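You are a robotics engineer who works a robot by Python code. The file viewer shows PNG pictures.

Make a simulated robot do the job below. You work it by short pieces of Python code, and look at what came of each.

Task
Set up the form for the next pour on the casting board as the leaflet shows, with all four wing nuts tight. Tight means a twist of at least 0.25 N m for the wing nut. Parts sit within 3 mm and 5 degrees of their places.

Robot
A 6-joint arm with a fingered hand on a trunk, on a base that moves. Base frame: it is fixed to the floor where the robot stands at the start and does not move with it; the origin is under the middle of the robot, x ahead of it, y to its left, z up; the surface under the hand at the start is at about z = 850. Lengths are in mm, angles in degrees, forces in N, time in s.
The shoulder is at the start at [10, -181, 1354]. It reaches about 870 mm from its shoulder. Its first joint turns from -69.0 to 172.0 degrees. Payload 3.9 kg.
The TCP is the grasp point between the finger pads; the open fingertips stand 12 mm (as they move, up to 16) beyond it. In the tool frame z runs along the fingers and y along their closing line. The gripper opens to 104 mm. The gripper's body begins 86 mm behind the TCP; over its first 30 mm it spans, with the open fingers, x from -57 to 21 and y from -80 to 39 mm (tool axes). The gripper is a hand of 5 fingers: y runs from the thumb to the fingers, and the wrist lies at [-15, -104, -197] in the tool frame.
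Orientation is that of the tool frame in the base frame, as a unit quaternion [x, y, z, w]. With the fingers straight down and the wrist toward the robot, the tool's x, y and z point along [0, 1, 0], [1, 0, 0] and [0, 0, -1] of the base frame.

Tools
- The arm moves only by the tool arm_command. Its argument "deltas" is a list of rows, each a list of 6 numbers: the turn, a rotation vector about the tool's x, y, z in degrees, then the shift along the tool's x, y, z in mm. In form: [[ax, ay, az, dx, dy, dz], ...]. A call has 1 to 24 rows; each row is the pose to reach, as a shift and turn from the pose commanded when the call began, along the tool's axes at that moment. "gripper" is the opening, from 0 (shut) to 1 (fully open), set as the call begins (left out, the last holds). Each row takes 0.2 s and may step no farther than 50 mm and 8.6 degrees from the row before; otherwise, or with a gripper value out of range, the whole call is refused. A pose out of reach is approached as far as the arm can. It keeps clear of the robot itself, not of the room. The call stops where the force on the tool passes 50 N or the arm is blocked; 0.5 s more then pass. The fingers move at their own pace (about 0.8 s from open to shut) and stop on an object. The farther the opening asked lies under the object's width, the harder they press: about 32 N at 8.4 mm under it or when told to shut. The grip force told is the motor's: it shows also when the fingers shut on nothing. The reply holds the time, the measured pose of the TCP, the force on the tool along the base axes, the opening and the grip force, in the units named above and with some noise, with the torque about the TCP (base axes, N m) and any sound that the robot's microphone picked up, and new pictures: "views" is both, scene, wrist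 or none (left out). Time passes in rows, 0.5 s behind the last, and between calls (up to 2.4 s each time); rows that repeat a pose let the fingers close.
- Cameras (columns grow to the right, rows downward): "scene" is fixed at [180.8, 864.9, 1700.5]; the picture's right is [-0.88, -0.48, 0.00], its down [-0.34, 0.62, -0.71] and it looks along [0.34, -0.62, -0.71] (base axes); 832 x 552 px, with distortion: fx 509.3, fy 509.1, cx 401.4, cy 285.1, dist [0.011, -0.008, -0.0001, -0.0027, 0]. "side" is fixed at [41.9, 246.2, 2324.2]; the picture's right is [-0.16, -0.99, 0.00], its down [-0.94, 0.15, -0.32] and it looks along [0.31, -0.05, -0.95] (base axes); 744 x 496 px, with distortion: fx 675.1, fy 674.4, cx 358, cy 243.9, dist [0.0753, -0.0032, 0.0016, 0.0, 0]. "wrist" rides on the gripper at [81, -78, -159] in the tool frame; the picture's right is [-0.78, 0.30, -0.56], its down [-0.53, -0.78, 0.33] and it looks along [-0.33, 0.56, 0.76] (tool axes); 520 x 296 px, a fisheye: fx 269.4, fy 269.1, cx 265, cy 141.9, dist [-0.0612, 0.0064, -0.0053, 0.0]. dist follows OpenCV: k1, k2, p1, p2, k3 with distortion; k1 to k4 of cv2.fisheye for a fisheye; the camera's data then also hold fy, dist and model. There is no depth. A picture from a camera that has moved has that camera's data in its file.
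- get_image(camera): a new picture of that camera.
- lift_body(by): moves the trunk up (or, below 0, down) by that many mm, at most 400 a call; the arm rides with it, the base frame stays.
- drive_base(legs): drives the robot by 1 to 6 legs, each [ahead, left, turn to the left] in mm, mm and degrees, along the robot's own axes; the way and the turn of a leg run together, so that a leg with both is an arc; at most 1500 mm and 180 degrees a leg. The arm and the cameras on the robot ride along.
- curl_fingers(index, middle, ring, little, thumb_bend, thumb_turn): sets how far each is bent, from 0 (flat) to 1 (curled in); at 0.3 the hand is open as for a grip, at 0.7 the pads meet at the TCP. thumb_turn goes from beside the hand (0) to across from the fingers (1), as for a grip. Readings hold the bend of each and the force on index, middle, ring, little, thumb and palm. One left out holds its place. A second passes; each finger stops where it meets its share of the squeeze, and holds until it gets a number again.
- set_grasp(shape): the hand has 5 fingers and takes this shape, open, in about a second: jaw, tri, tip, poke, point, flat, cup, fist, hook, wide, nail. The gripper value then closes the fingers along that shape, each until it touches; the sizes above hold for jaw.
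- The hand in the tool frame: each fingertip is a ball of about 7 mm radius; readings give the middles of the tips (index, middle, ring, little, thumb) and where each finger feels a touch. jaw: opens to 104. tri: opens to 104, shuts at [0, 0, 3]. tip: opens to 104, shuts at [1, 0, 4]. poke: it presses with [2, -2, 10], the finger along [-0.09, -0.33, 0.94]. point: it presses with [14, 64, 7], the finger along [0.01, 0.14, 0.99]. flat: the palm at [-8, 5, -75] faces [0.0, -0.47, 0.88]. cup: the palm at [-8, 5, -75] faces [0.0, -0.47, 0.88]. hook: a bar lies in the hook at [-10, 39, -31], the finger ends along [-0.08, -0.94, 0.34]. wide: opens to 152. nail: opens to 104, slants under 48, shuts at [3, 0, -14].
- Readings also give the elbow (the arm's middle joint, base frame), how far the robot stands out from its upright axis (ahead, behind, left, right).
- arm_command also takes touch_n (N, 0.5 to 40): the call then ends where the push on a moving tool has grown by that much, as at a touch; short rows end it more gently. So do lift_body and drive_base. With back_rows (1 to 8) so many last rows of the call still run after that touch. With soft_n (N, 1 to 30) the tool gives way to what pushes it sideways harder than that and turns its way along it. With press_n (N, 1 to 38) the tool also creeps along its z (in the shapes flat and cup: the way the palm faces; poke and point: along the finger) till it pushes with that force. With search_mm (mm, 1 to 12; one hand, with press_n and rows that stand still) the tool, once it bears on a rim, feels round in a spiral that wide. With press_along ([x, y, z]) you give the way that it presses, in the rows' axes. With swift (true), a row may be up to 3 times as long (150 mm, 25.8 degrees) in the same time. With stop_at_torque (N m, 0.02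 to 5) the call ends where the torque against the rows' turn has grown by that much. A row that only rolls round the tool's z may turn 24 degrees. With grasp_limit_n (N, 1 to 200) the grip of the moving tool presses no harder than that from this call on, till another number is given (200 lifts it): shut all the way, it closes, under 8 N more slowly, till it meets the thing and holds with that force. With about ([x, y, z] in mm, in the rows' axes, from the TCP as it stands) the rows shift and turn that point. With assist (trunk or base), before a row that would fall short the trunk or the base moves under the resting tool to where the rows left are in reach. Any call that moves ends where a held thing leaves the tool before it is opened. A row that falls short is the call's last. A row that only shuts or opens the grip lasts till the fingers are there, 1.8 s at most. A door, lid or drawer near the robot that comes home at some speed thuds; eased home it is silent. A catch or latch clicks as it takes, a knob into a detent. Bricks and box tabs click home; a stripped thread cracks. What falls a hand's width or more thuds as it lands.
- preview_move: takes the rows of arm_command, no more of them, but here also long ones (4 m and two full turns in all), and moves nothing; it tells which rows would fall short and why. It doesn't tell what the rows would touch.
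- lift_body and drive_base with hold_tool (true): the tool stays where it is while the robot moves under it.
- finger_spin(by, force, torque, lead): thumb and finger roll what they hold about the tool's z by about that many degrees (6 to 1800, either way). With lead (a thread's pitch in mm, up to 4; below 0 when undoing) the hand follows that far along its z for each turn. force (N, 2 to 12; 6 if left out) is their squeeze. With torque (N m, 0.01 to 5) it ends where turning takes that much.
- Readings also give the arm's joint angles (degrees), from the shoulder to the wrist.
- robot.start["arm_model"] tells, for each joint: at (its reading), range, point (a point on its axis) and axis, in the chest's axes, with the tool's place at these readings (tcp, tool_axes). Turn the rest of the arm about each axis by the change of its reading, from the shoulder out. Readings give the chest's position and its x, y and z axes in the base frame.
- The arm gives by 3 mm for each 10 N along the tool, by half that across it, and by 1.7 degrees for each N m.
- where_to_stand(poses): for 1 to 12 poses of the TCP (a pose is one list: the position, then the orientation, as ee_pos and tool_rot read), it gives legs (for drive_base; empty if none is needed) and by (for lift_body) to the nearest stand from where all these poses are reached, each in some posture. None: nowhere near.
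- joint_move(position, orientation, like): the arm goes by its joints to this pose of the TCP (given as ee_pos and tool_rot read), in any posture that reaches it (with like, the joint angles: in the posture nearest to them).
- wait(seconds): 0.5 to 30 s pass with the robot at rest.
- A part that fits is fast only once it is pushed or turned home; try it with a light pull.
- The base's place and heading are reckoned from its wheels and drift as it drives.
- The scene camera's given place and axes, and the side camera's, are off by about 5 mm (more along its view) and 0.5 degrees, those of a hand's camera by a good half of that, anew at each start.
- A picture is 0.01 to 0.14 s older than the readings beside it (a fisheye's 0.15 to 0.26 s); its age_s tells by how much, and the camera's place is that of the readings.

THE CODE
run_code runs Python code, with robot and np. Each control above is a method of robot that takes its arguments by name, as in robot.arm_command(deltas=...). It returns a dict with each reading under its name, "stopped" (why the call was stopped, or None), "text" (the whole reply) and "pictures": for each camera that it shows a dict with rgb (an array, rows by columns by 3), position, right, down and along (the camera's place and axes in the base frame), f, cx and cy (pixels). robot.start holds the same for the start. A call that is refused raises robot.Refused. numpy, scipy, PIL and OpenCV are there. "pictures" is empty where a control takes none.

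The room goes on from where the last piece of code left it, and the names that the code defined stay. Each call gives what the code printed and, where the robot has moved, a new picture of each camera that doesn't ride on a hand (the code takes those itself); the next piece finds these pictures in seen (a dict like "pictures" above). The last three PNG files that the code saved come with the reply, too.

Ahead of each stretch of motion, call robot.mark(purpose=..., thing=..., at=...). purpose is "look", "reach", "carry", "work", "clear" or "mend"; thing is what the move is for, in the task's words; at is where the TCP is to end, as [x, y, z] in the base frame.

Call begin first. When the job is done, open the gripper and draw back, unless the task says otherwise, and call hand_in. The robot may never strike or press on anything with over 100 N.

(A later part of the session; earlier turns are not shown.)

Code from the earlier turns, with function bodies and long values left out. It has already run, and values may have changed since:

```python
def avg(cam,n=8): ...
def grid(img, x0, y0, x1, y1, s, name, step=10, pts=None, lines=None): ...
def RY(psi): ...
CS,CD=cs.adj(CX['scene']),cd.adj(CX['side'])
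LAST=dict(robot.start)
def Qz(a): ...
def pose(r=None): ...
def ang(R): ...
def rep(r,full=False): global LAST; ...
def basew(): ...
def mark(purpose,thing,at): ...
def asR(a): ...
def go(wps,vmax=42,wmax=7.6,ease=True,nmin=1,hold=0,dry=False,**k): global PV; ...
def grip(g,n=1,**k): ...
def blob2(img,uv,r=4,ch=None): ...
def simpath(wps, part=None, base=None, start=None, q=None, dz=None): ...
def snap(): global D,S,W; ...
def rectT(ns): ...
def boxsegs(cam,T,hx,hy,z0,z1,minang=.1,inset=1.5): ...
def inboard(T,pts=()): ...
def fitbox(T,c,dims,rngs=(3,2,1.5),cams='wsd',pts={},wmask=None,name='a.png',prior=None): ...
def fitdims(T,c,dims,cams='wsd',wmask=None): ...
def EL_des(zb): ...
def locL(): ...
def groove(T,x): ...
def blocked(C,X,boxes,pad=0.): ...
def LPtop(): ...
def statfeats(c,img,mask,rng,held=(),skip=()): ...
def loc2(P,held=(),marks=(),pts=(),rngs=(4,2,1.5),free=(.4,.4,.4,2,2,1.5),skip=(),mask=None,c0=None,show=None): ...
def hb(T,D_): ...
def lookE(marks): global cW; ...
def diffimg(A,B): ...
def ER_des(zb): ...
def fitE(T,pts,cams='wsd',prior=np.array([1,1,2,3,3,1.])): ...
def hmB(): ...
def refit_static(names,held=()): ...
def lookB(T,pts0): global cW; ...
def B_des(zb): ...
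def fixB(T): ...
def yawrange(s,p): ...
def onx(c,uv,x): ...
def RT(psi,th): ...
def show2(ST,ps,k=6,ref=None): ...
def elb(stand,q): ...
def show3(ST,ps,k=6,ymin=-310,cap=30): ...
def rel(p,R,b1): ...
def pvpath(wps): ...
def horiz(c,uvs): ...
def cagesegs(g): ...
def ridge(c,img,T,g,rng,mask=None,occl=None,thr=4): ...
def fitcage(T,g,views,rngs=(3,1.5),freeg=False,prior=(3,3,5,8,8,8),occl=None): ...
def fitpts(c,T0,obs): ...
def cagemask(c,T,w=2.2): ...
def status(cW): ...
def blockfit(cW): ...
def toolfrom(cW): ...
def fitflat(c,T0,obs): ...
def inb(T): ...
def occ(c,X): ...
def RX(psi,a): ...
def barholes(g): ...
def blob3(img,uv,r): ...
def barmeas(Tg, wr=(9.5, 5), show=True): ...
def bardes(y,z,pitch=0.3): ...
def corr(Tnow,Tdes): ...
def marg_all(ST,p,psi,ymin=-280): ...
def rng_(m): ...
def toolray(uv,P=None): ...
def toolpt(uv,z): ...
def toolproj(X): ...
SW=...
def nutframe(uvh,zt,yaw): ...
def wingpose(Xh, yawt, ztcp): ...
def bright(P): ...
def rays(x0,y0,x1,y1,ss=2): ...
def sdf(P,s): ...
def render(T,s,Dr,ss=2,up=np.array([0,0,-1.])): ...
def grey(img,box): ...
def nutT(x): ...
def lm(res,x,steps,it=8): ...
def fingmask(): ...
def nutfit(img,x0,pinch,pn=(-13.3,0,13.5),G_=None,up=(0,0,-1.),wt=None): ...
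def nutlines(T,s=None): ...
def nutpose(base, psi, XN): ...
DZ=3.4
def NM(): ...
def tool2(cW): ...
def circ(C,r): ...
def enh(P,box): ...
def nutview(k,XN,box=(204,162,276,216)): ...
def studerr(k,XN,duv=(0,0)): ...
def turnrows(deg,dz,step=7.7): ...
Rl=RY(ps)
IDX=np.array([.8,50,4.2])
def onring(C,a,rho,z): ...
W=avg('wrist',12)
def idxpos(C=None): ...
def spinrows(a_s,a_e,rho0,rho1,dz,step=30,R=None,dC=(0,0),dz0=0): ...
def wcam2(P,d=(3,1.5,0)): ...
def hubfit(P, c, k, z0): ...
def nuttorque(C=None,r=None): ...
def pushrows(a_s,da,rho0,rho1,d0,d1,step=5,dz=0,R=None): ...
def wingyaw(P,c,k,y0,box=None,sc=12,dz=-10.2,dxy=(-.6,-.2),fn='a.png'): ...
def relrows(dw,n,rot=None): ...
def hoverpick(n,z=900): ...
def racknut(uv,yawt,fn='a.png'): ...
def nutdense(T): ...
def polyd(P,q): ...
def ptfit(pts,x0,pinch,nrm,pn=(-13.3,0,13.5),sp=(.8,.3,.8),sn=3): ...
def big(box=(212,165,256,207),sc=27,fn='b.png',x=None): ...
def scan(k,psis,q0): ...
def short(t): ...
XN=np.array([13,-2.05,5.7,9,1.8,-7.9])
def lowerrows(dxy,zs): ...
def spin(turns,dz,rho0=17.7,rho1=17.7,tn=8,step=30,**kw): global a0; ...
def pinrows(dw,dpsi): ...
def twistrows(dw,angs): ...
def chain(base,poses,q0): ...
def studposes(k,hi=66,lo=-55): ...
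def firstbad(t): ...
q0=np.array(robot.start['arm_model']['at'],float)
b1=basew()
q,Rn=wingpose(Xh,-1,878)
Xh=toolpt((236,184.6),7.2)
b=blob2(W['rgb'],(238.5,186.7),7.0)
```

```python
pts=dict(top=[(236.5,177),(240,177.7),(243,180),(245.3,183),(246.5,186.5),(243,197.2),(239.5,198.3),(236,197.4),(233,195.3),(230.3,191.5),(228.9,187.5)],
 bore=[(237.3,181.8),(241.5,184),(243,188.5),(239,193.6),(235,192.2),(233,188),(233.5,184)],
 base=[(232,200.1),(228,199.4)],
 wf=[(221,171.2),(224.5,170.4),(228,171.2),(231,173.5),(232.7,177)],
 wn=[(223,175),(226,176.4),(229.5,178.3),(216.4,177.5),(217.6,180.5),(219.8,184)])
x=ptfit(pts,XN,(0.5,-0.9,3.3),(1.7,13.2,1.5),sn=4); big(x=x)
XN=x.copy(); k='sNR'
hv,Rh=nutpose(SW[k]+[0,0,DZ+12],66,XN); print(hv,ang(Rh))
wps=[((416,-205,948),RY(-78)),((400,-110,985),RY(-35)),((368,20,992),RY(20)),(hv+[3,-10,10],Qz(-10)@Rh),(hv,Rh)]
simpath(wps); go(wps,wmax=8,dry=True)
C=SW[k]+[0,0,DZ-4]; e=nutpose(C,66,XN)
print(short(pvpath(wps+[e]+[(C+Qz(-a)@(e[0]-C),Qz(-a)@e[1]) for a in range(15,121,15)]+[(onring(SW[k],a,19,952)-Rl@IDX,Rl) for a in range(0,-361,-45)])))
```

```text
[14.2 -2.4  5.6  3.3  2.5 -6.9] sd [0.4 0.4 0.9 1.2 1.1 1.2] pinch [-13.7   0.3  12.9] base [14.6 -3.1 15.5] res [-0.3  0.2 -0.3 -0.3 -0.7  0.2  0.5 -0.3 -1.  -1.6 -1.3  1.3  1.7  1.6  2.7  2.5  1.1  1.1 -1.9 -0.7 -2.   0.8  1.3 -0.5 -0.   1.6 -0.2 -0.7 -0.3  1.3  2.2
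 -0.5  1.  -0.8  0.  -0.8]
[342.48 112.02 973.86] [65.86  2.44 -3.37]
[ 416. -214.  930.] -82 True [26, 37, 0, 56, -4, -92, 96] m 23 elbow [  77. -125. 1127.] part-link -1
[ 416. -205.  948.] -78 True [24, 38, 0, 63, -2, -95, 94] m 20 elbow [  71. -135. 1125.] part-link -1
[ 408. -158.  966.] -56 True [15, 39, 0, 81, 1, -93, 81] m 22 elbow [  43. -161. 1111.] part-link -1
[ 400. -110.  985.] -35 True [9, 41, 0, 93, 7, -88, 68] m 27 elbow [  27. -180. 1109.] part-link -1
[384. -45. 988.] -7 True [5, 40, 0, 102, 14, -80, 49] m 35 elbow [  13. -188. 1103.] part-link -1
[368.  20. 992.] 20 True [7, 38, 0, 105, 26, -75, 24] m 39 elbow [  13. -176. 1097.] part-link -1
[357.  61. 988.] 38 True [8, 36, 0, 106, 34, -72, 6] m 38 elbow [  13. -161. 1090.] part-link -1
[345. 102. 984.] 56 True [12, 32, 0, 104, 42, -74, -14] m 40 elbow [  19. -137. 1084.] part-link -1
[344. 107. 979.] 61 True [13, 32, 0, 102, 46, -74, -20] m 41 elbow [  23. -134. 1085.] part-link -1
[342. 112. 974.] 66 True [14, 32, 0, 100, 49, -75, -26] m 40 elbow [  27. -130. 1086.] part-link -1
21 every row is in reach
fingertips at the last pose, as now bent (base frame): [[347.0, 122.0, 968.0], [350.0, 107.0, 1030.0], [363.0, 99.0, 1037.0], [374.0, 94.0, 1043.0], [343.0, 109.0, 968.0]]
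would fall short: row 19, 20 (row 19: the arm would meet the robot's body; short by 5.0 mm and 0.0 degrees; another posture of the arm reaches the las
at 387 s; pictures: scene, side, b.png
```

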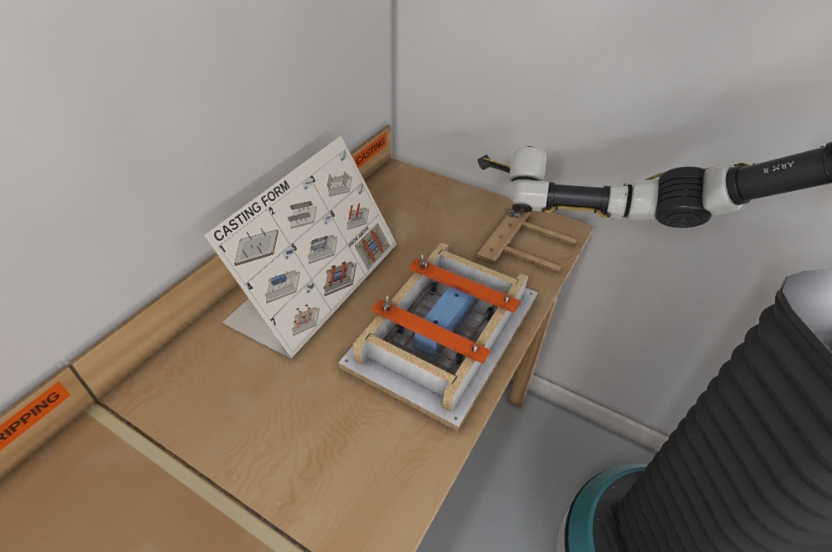

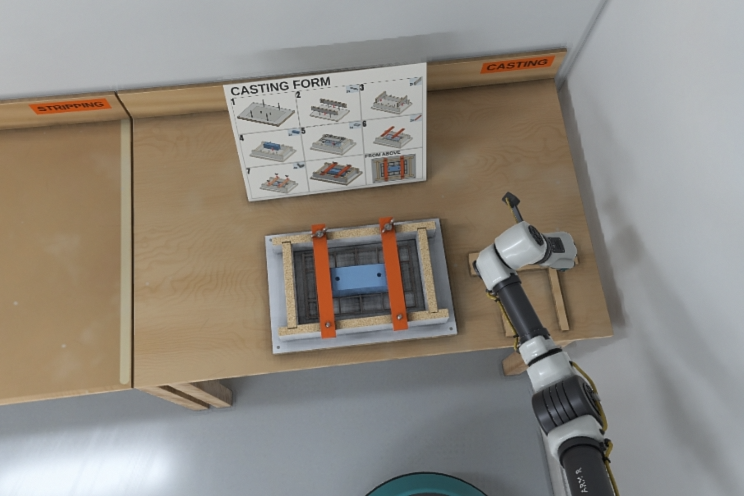

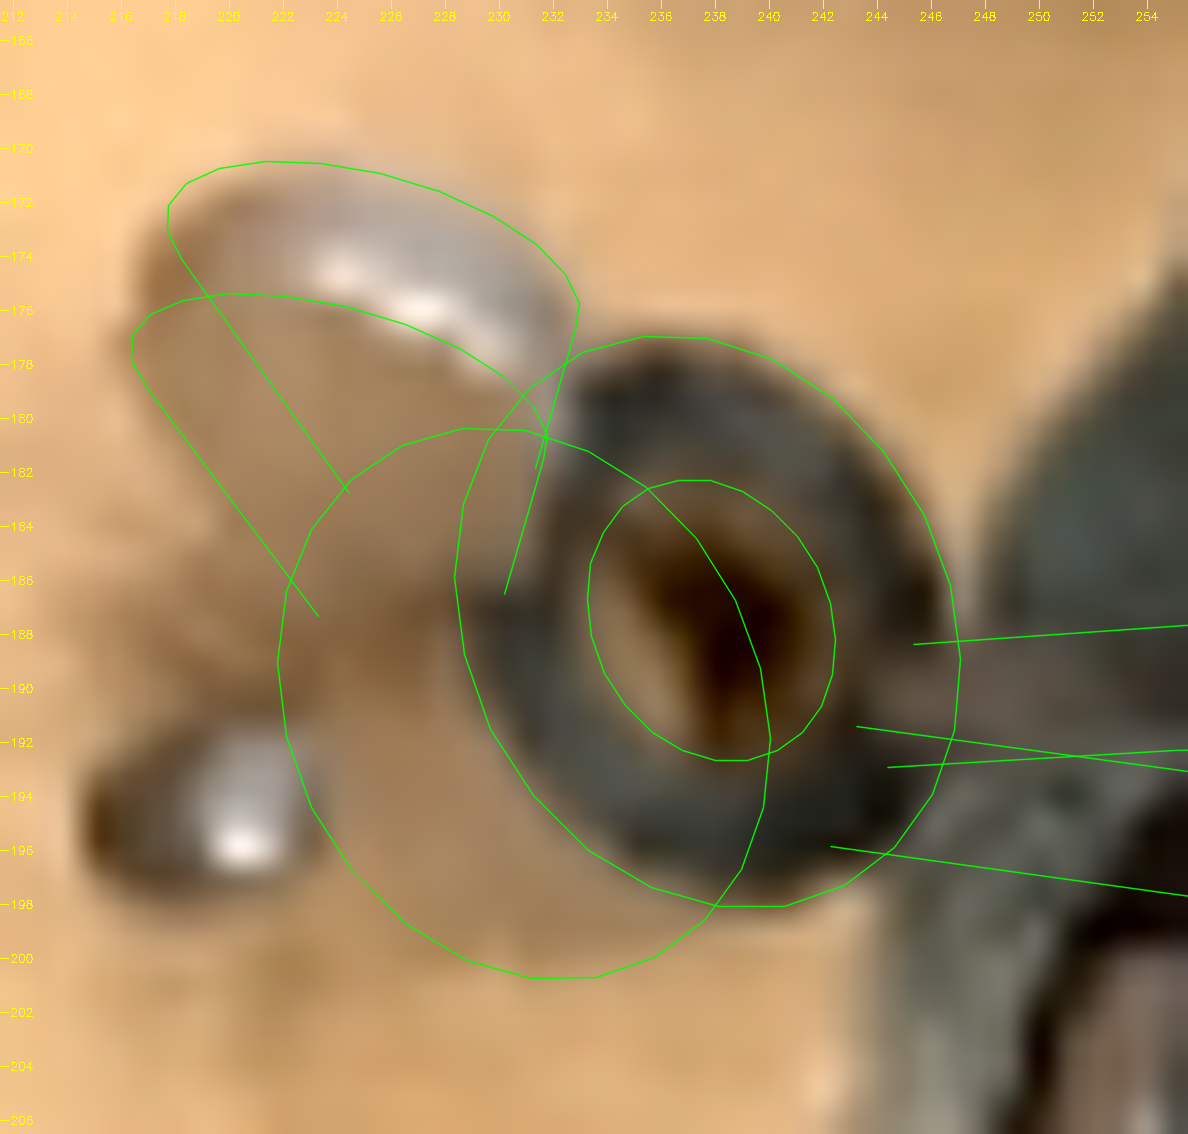

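```python
for k_ in ('sNR','sNL'):
  for iy in (50,34):
    o=[]
    for psi in (-60,-45,-30,-15,0,15,30,45):
        R_=RY(psi); path=wps[:3]+[(SW[k_]+[0,0,45],RY(20)),(SW[k_]+[0,0,45],R_)]+[(onring(SW[k_],a,21,952)-R_@[.8,iy,4.2],R_) for a in range(0,-361,-45)]
        fb=firstbad(pvpath(path)); o.append((psi,'ok' if fb is None else fb[1][-12:]))
    print(k_,iy,o)
  path=wps[:3]+[(SW[k_]+[0,0,45],RY(20))]+[(SW[k_]+[0,0,12],RY(a)) for a in range(20,141,10)]; fb=firstbad(pvpath(path)); print(' up',fb and (20+10*(fb[0]-5),fb[1]))
  path=wps[:3]+[(SW[k_]+[0,0,45],RY(20))]+[(SW[k_]+[0,0,12],RY(a)) for a in range(20,-131,-10)]; fb=firstbad(pvpath(path)); print(' down',fb and (20-10*(fb[0]-5),fb[1]))
```

```text
sNR 50 [(-60, 'ok'), (-45, "robot's body"), (-30, "robot's body"), (-15, 'ok'), (0, 'ok'), (15, 'ok'), (30, 'ok'), (45, 'ok')]
sNR 34 [(-60, 'ok'), (-45, 'ok'), (-30, 'ok'), (-15, 'ok'), (0, 'ok'), (15, 'ok'), (30, 'ok'), (45, 'ok')]
 up None
 down (-100, 'joint 5 at its end (1 is at the shoulder)')
sNL 50 [(-60, "robot's body"), (-45, "robot's body"), (-30, "robot's body"), (-15, "robot's body"), (0, "robot's body"), (15, "robot's body"), (30, "robot's body"), (45, 'ok')]
sNL 34 [(-60, 'ok'), (-45, "robot's body"), (-30, "robot's body"), (-15, "robot's body"), (0, "robot's body"), (15, "robot's body"), (30, 'ok'), (45, 'ok')]
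 up (140, 'the arm is stretched')
 down (-80, 'the arm is stretched')
at 387 s; pictures: scene, side
```

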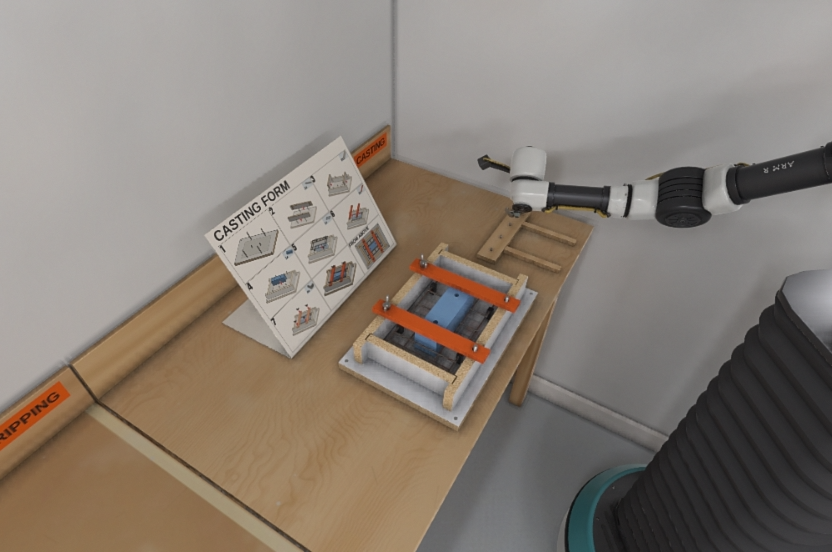

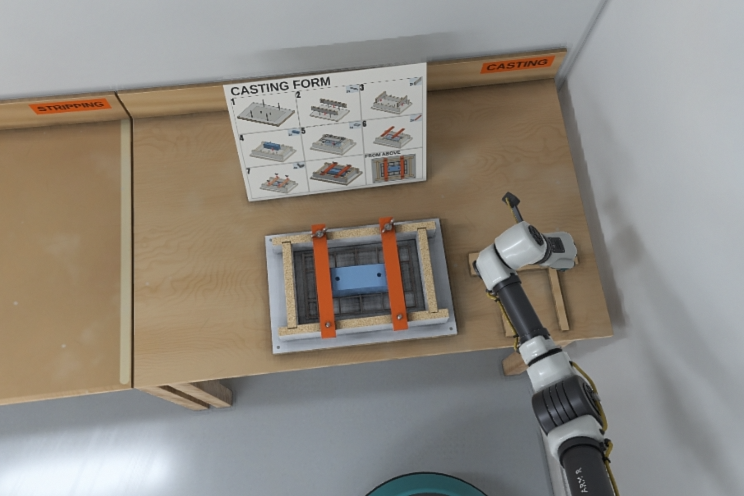

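```python
hv,Rh=nutpose(SW[k]+[0,0,DZ+13],50,XN); print(hv,ang(Rh))
wps=[((416,-205,948),RY(-79)),((400,-110,985),RY(-42)),((368,20,992),RY(8)),(hv+[3,-10,10],Qz(-9)@Rh),(hv,Rh)]
mark('carry','wing nut',hv-[0,0,17])
go(wps,wmax=8.0,hold=1); print(LAST['fingertips'],LAST['finger forces'])
snap(); cW=loc2(W,mask=NM(),rngs=(3,2,1.5),free=(.3,.3,.3,1.5,1.5,1.5),show='c.png'); T=nutview(k,XN)
```

```text
[340.9  108.41 974.86] [49.88  1.42 -3.91]
t 391.9 stop None p [340.  107.9 971. ] ypr [49.76  1.65 -3.79] F [0.3, 0.3, -0.4] M [0.03, 0.01, 0.0] gap 0.4 gf 13.9 q [11, 27, 0, 104, 33, -73, -9]
[[0.7, 5.3, 3.9], [-8.9, -2.0, -58.8], [-26.2, -4.1, -65.5], [-36.9, -5.2, -69.9], [-0.4, -7.0, 2.4]] [12.7, 0.0, 0.0, 0.1, 12.7, 0.0]
loc n 422 adj [-0.37 -0.19  0.18 -2.41  2.78 -2.33] med 0.4 pts []
nut base - stud tip [-2.3 -1.1  9. ] axis [ 0.   -0.01  1.  ] tcp [338.7 107.3 967.4] [339.98 107.88 971.  ]
at 392 s; pictures: scene, side, c.png, a.png, b.png
```

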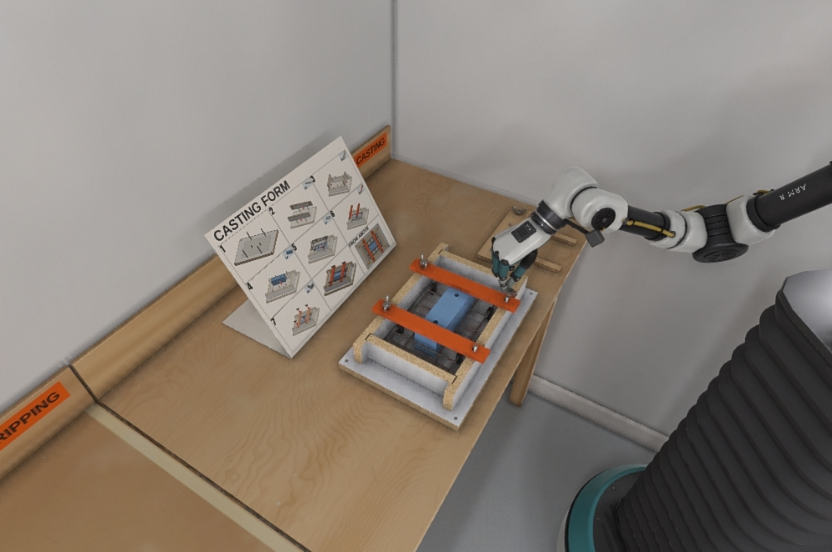

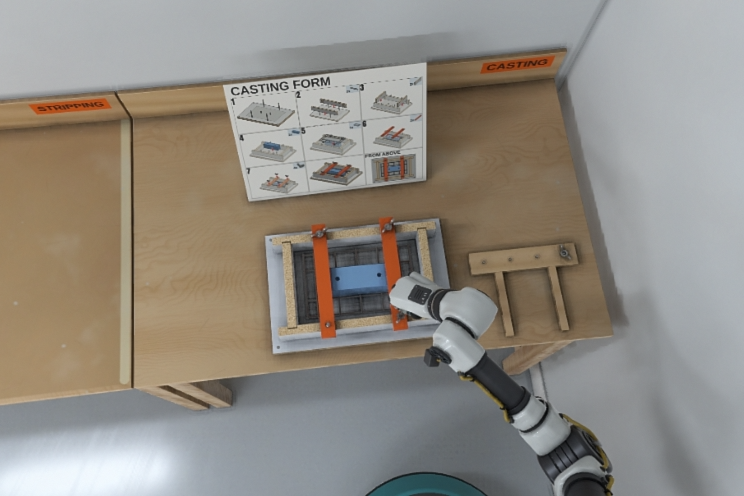

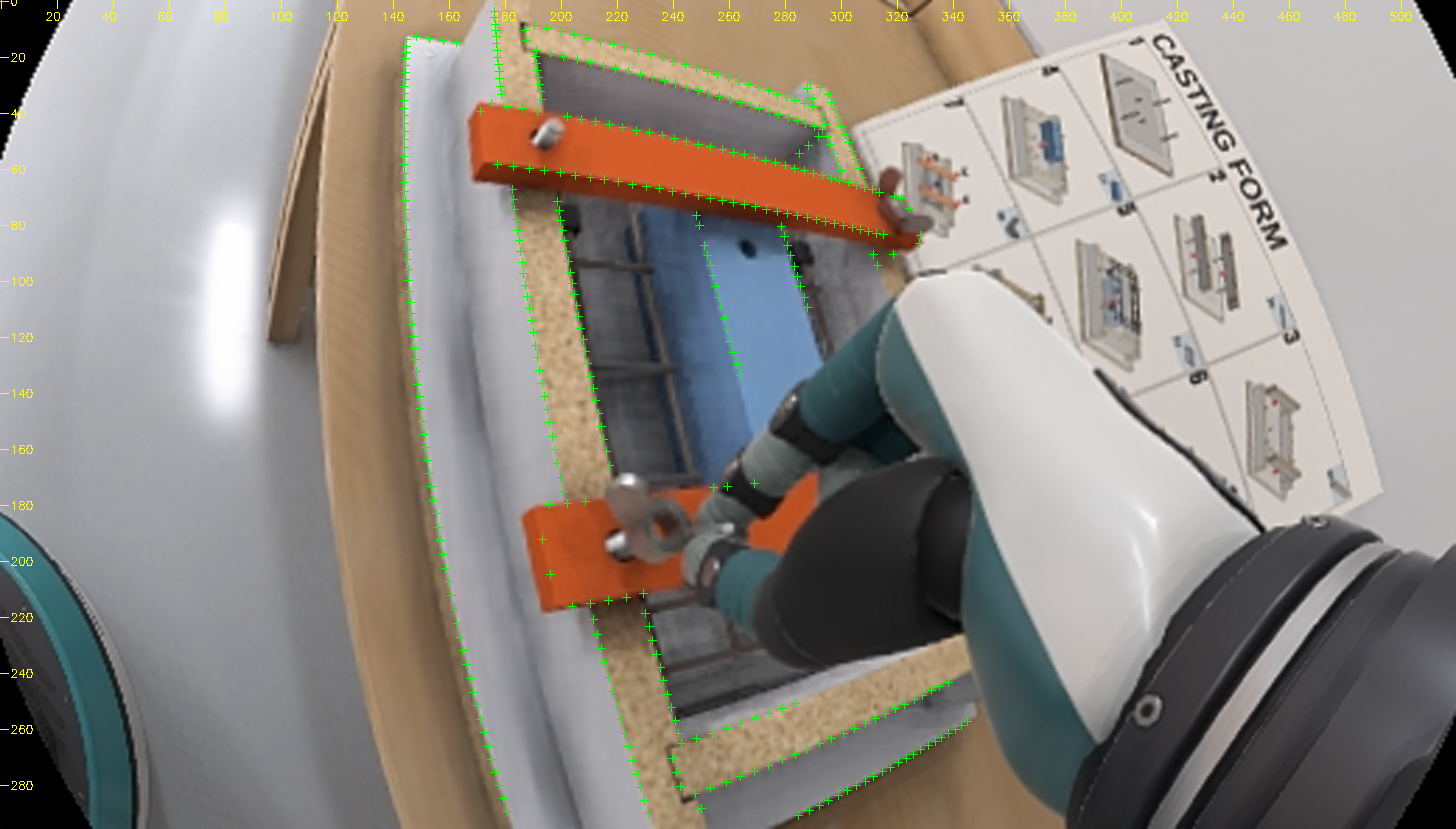

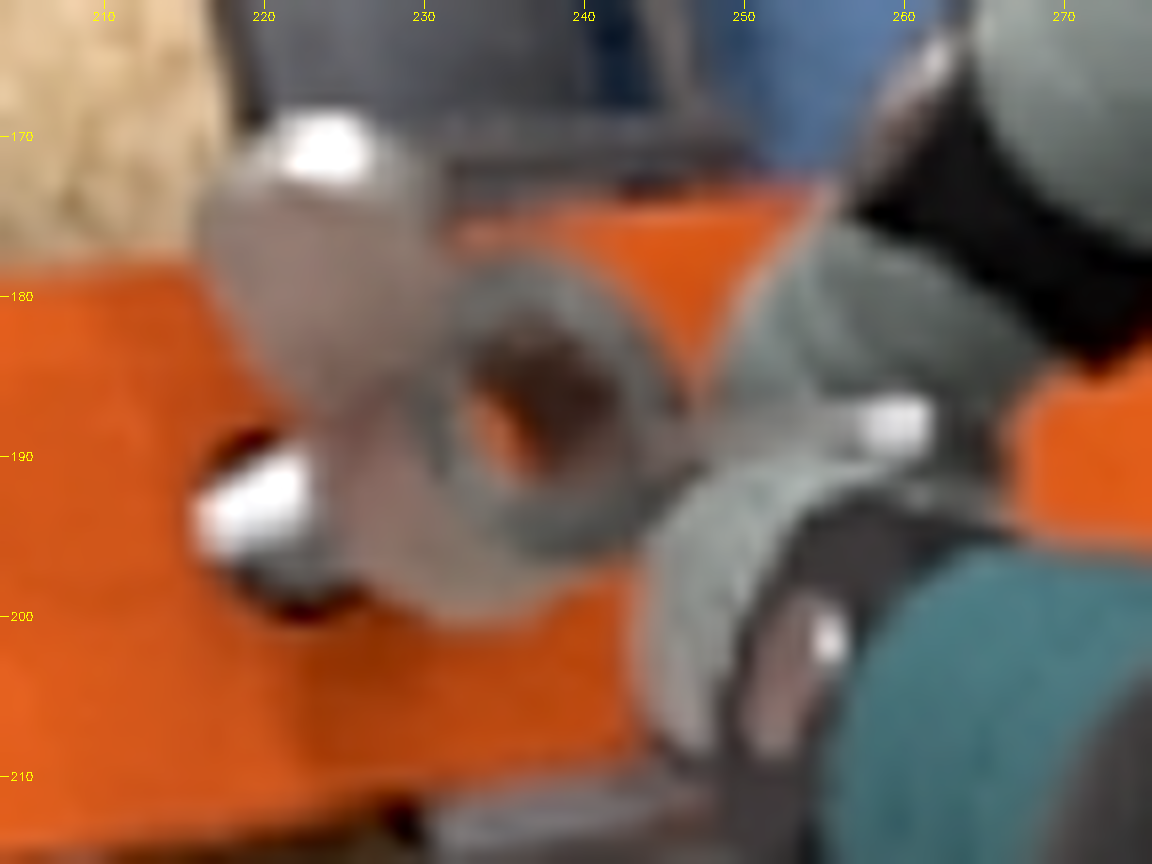

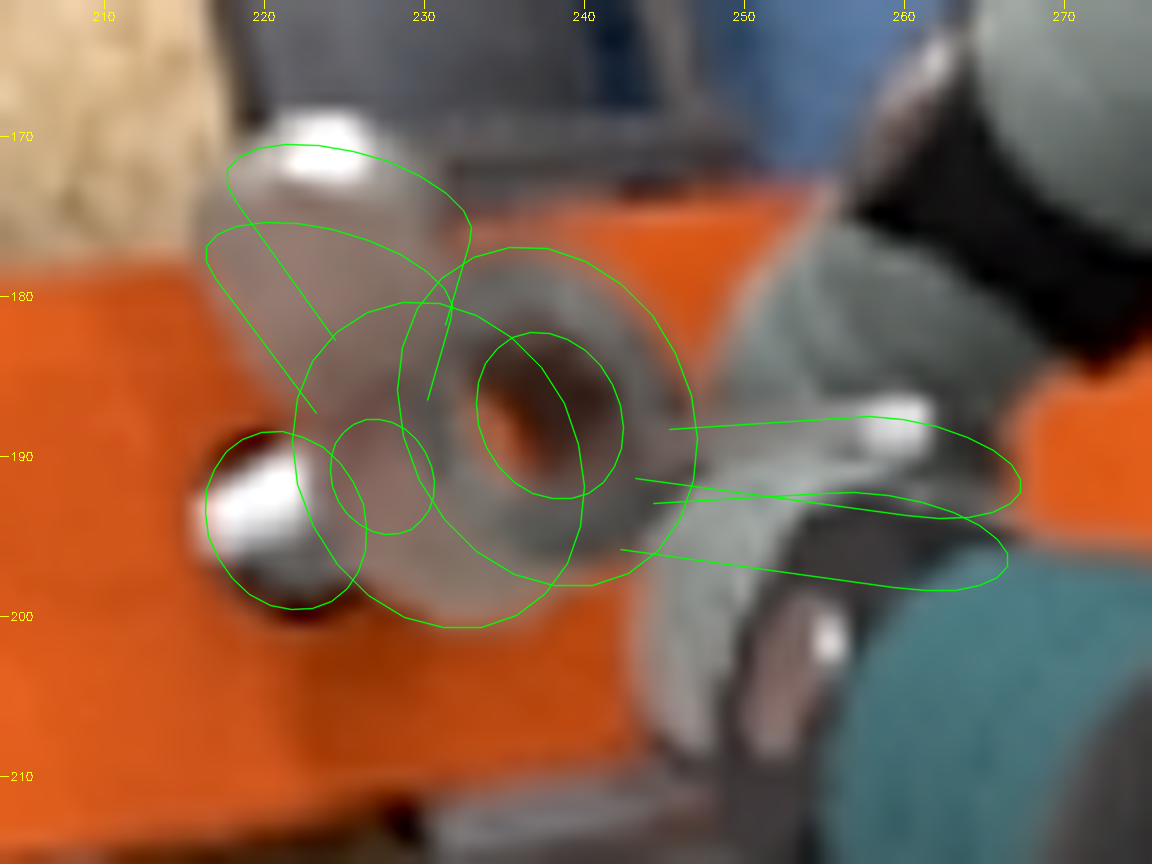

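```python
pts=dict(top=[(236,177.1),(239.8,177.9),(242.9,180.9),(245.4,184.6),(241,196.4),(238.2,196.6),(234.8,195.3),(231.3,192.1),(229.4,188.4)],
 bore=[(236.3,181),(232.6,185.3),(233.5,190.3),(237.9,192.4),(242.6,187.8)],
 base=[(233.5,200.9),(228.5,199.8),(225.1,196.5),(223,191.5),(237.6,199.9)],
 wf=[(231.3,172.6),(231.9,175.9),(228.5,170),(219.5,170.2)],
 wn=[(222.3,173.7),(227.3,174.3),(215.9,176.2),(217.9,182.8),(221,186.8)])
x=ptfit(pts,XN,(0.2,-0.7,3.2),(1.3,12.5,1.6),sn=4); big(x=x)
Tn=tool2(cW)@nutT(x); print(studerr(k,x),Tn[:3,2].round(3))
u=CS.proj(SW[k]); bx=(int(u[0]-16),int(u[1]-22),int(u[0]+16),int(u[1]+10)); S=avg('scene',8)
grid(enh(S,bx),*bx,28,'a.png',step=5); grid(enh(S,bx),*bx,28,'c.png',step=5,lines=[CS.proj(l) for l in nutlines(Tn)]+[CS.proj(circ(SW[k],3))])
```

```text
[14.2 -1.5  6.5 11.3  0.5 -8.9] sd [0.4 0.5 1.  1.3 1.1 1.3] pinch [-13.9   2.   13.1] base [14.  -3.5 16.3] res [-0.9  0.2 -1.3 -1.3 -1.2 -0.4 -0.2 -0.5 -1.2  2.2  1.4  4.   2.3  0.8 -1.4 -1.  -1.9 -2.8  0.2 -0.4  0.3  0.8 -2.1 -0.1  1.1  0.   3.6  3.  -0.8  6.5 -0.5
 -0.7  1. ]
[-2.04 -1.81  8.24] [0.04 0.13 0.99]
at 392 s; pictures: b.png, a.png, c.png
```

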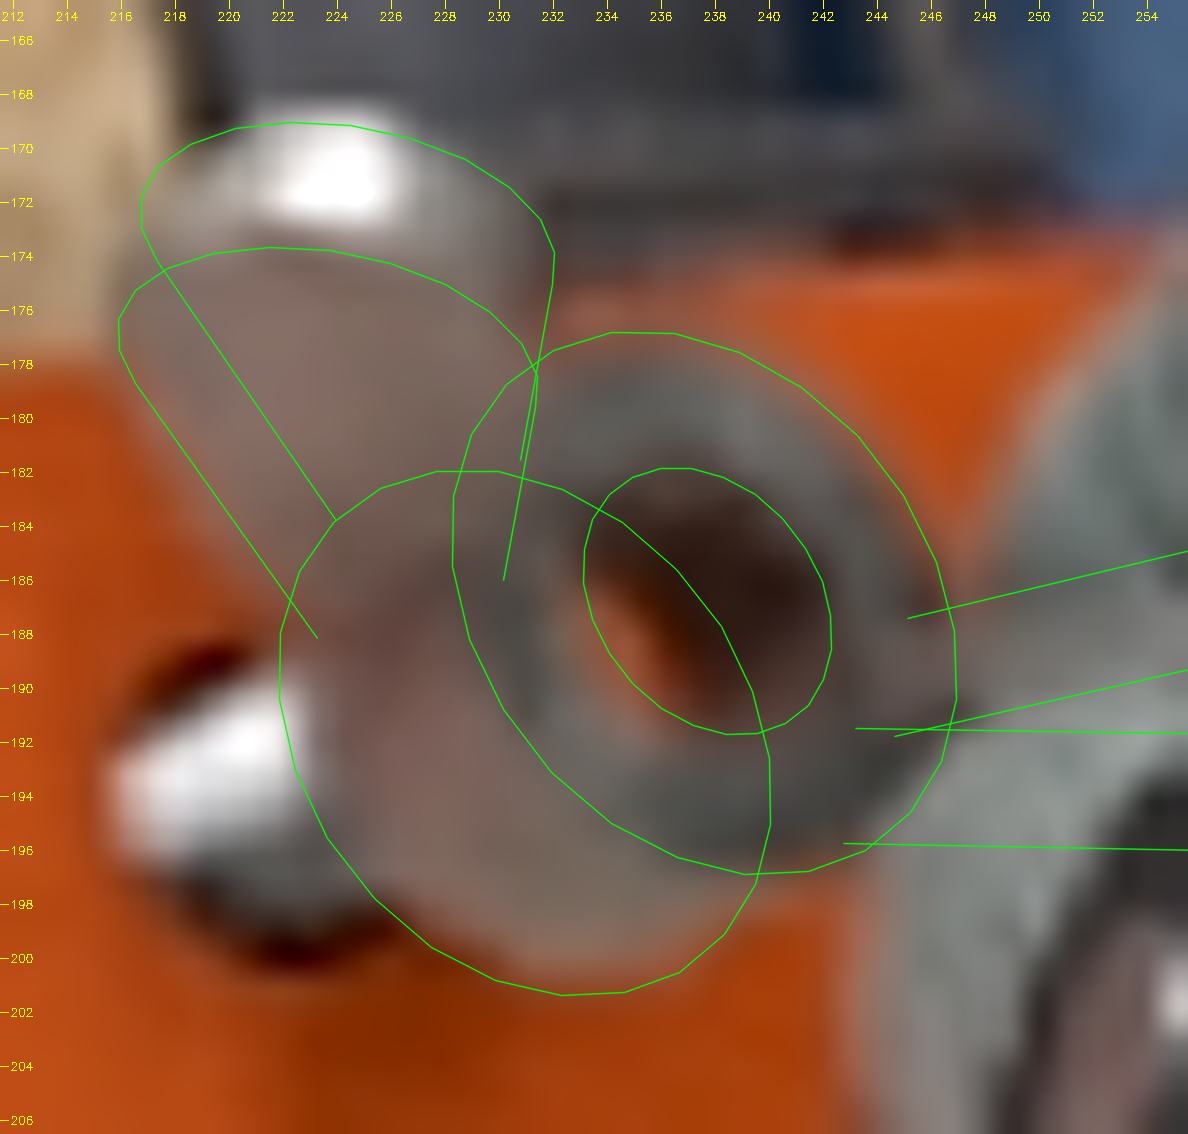

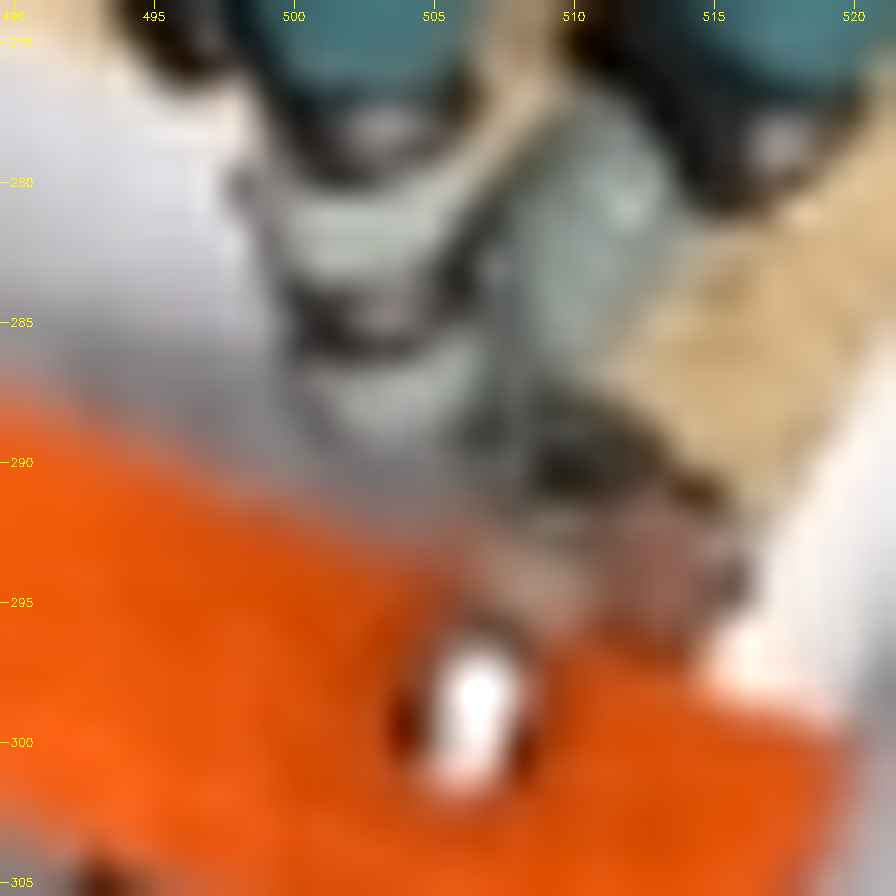

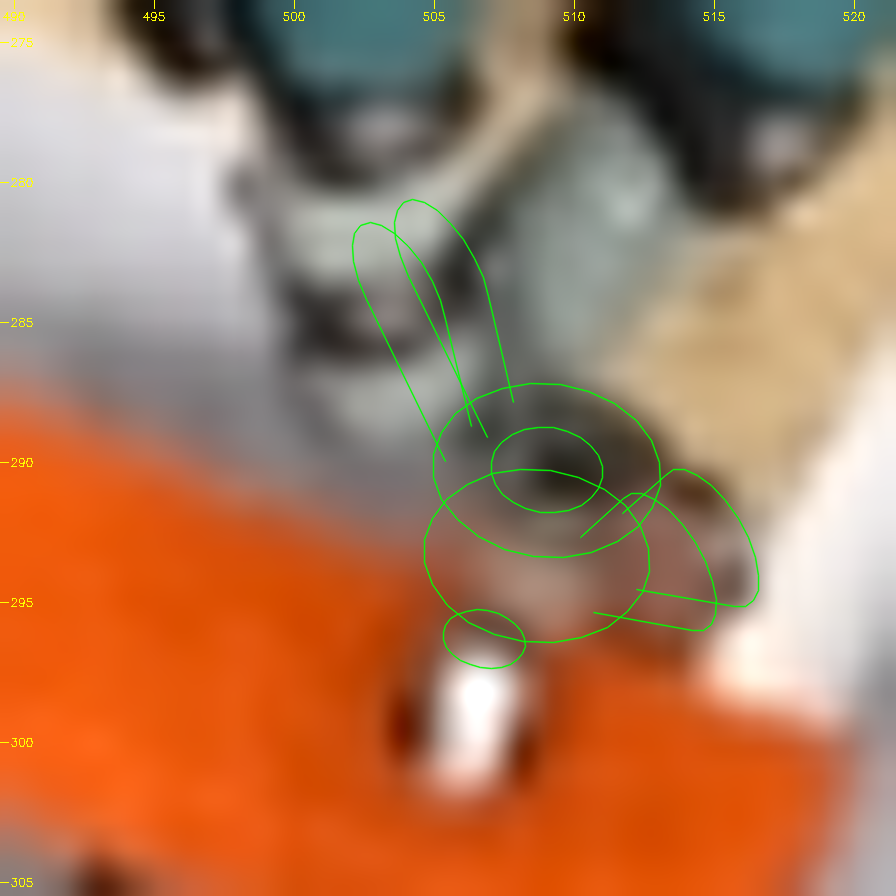

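```python
XN=np.array([14.7,-2.55,5.1,8.5,1,-8.5]); Tn=tool2(cW)@nutT(XN); ab=[float(v) for v in nutT(XN)[:3,3]]; print(ab,studerr(k,XN),Tn[:3,2].round(3))
def alignrows(err,axis,dz,us):
    p,R=pose(); w=np.cross(axis,[0,0,1.]); rv_=R.T@w*57.3; rows=[]
    for u,v in us: rows.append([float(t) for t in np.r_[rv_*v,R.T@np.array([-err[0]*v,-err[1]*v,-dz*u])].round(3)])
    return rows
err=studerr(k,XN)
r=rep(robot.arm_command(deltas=alignrows(err,Tn[:3,2],err[2]-3.0,[(.3,.5),(.7,1),(1,1)]),about=ab,touch_n=2.5)); print(r['fingertips'],r['finger forces'])
snap(); cW=loc2(W,mask=NM(),rngs=(3,2,1.5),free=(.3,.3,.3,1.5,1.5,1.5)); T=nutview(k,XN)
S=avg('scene',8); grid(enh(S,bx),*bx,28,'c.png',step=5,lines=[CS.proj(l) for l in nutlines(T)]+[CS.proj(circ(SW[k],3))])
```

```text
[14.652234908396466, -4.037371472721597, 14.98865231455521] [-2.99 -1.83  9.47] [0.03 0.09 1.  ]
t 393.0 stop None p [344.2 108.6 965.1] ypr [49.32  6.59 -5.31] F [-0.1, -0.6, 0.1] M [0.02, 0.01, -0.01] gap 0.4 gf 13.6 q [8, 30, 0, 104, 38, -65, -8]
[[0.7, 5.3, 3.9], [-8.9, -2.0, -58.8], [-26.2, -4.1, -65.5], [-36.9, -5.2, -69.9], [-0.4, -7.0, 2.4]] [12.7, 0.1, 0.1, 0.1, 12.7, 0.1]
loc n 412 adj [-0.32 -0.06  0.16 -2.85  3.93 -2.28] med 0.41 pts []
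nut base - stud tip [ 0.6 -0.2  2.6] axis [-0. -0.  1.] tcp [341.9 107.5 960.2] [344.19 108.63 965.1 ]
at 393 s; pictures: scene, side, a.png, b.png, c.png
```

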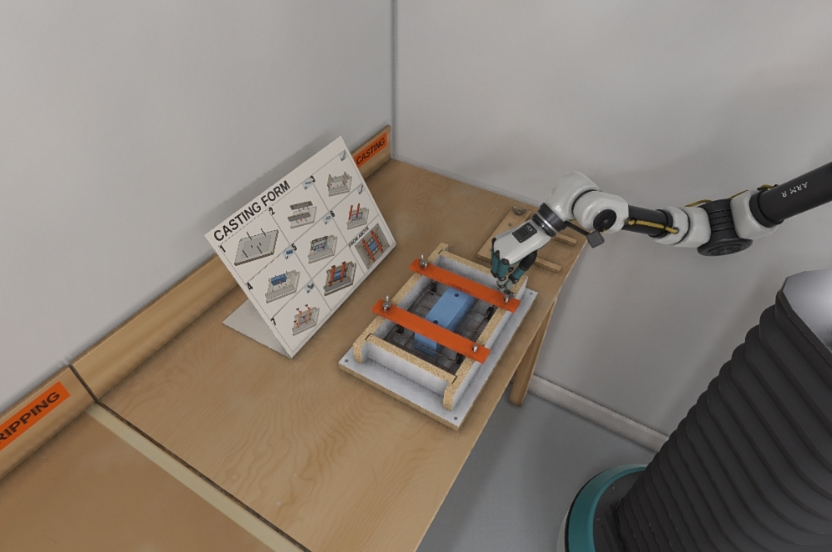

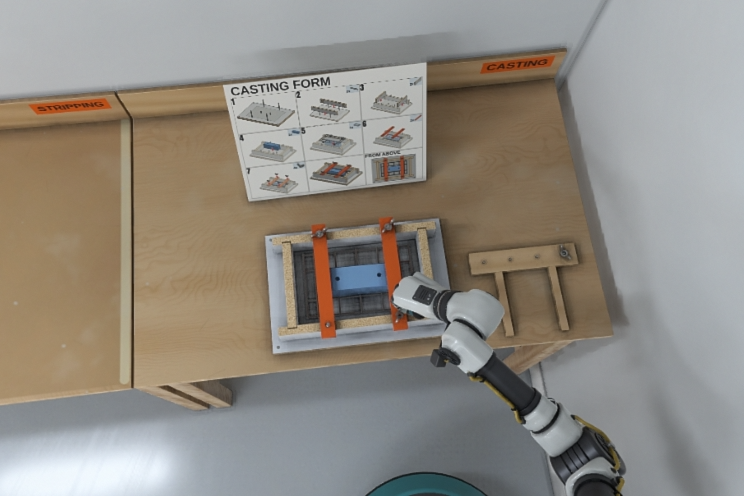

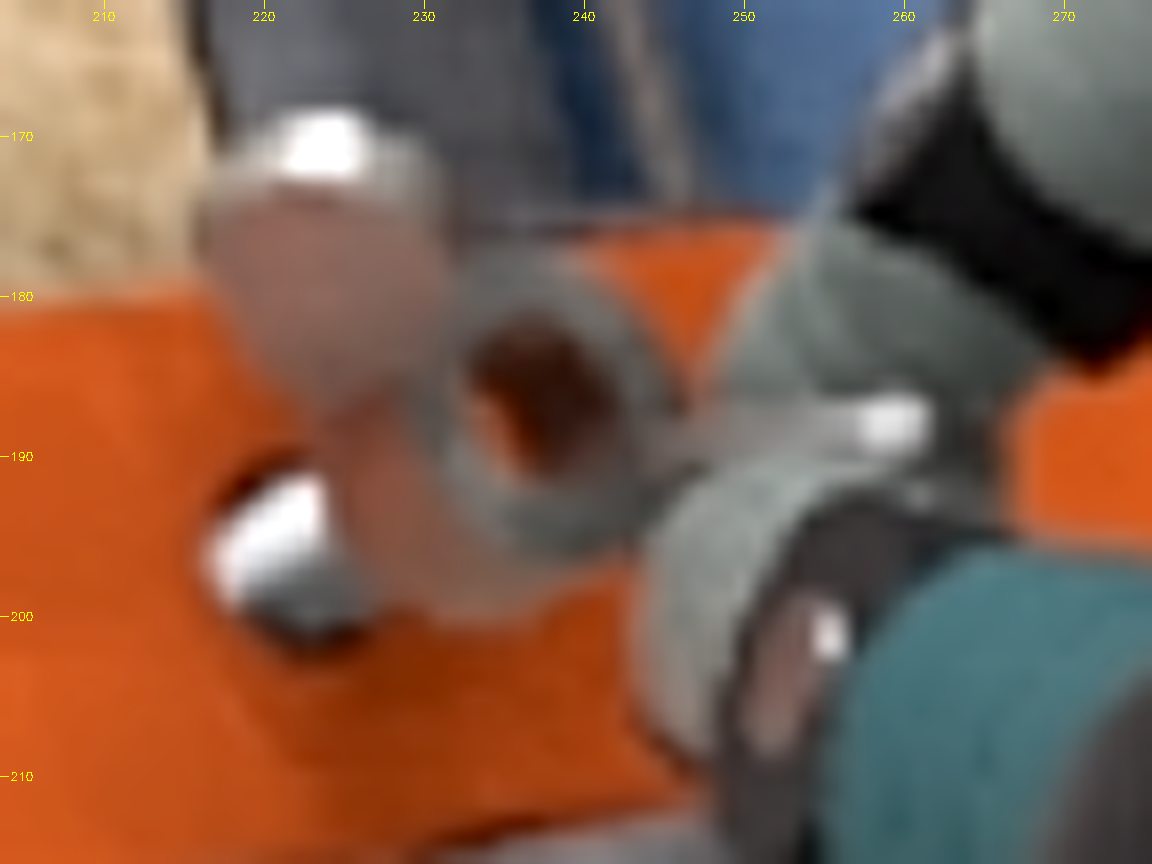

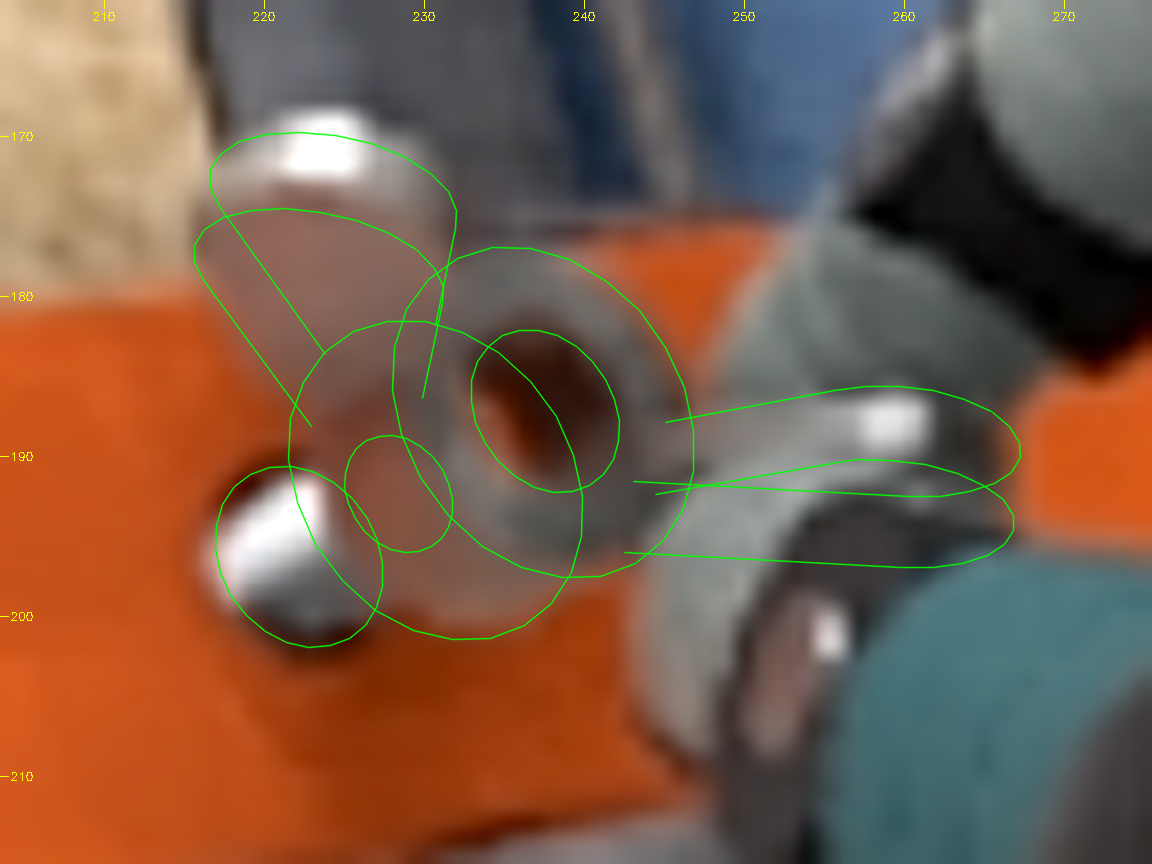

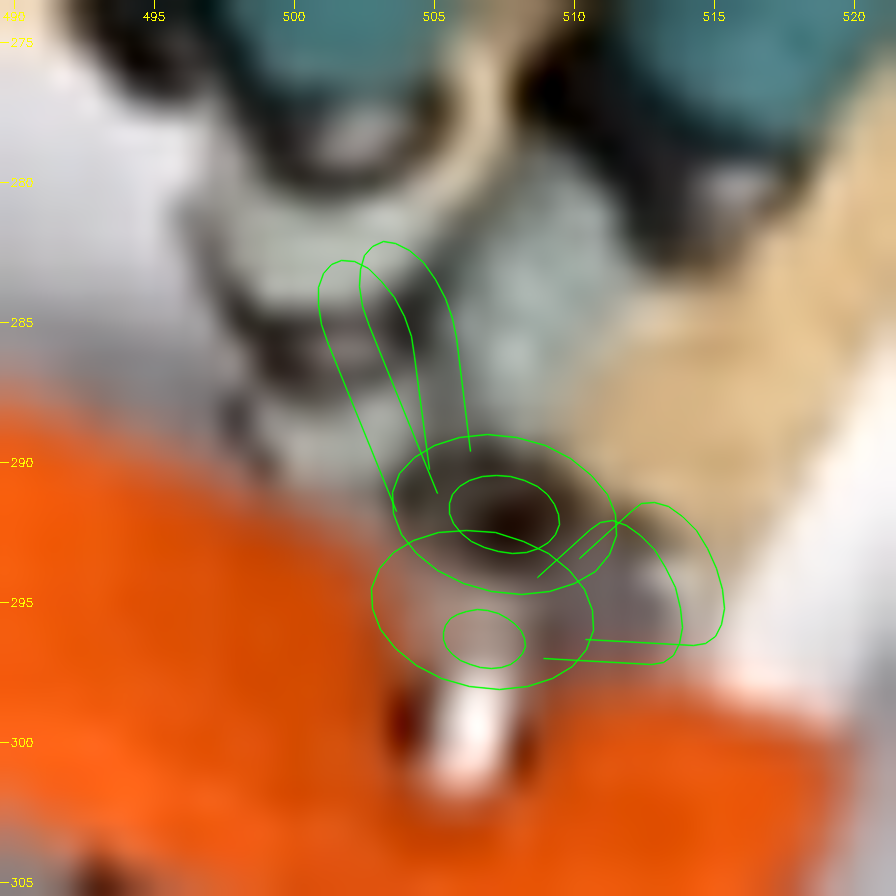

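```python
r=rep(robot.arm_command(deltas=lowerrows((-.7,.2),[1.2,2.4,3.6,4.8,6,7]),touch_n=2.2)); print(r['fingertips'],r['finger forces'])
snap(); cW=loc2(W,mask=NM(),rngs=(3,2,1.5),free=(.3,.3,.3,1.5,1.5,1.5)); T=nutview(k,XN)
```

```text
t 394.7 stop None p [342.3 108.3 959.4] ypr [49.32  6.59 -5.31] F [0.6, -0.2, -0.8] M [0.02, -0.01, 0.03] gap 0.4 gf 14.0 q [7, 30, 0, 103, 38, -64, -9]
[[0.5, 5.0, 4.3], [-8.9, -2.0, -58.8], [-26.2, -4.1, -65.5], [-36.9, -5.2, -69.9], [-0.4, -7.0, 2.4]] [13.4, 0.0, 0.0, 0.0, 13.4, 0.0]
loc n 294 adj [-0.22  0.19  0.1   0.54  2.22 -0.48] med 0.48 pts []
nut base - stud tip [ 4.7 -0.8 -2.8] axis [ 0.01 -0.    1.  ] tcp [346.1 107.  954.8] [342.29 108.26 959.4 ]
at 395 s; pictures: scene, side, a.png, b.png
```

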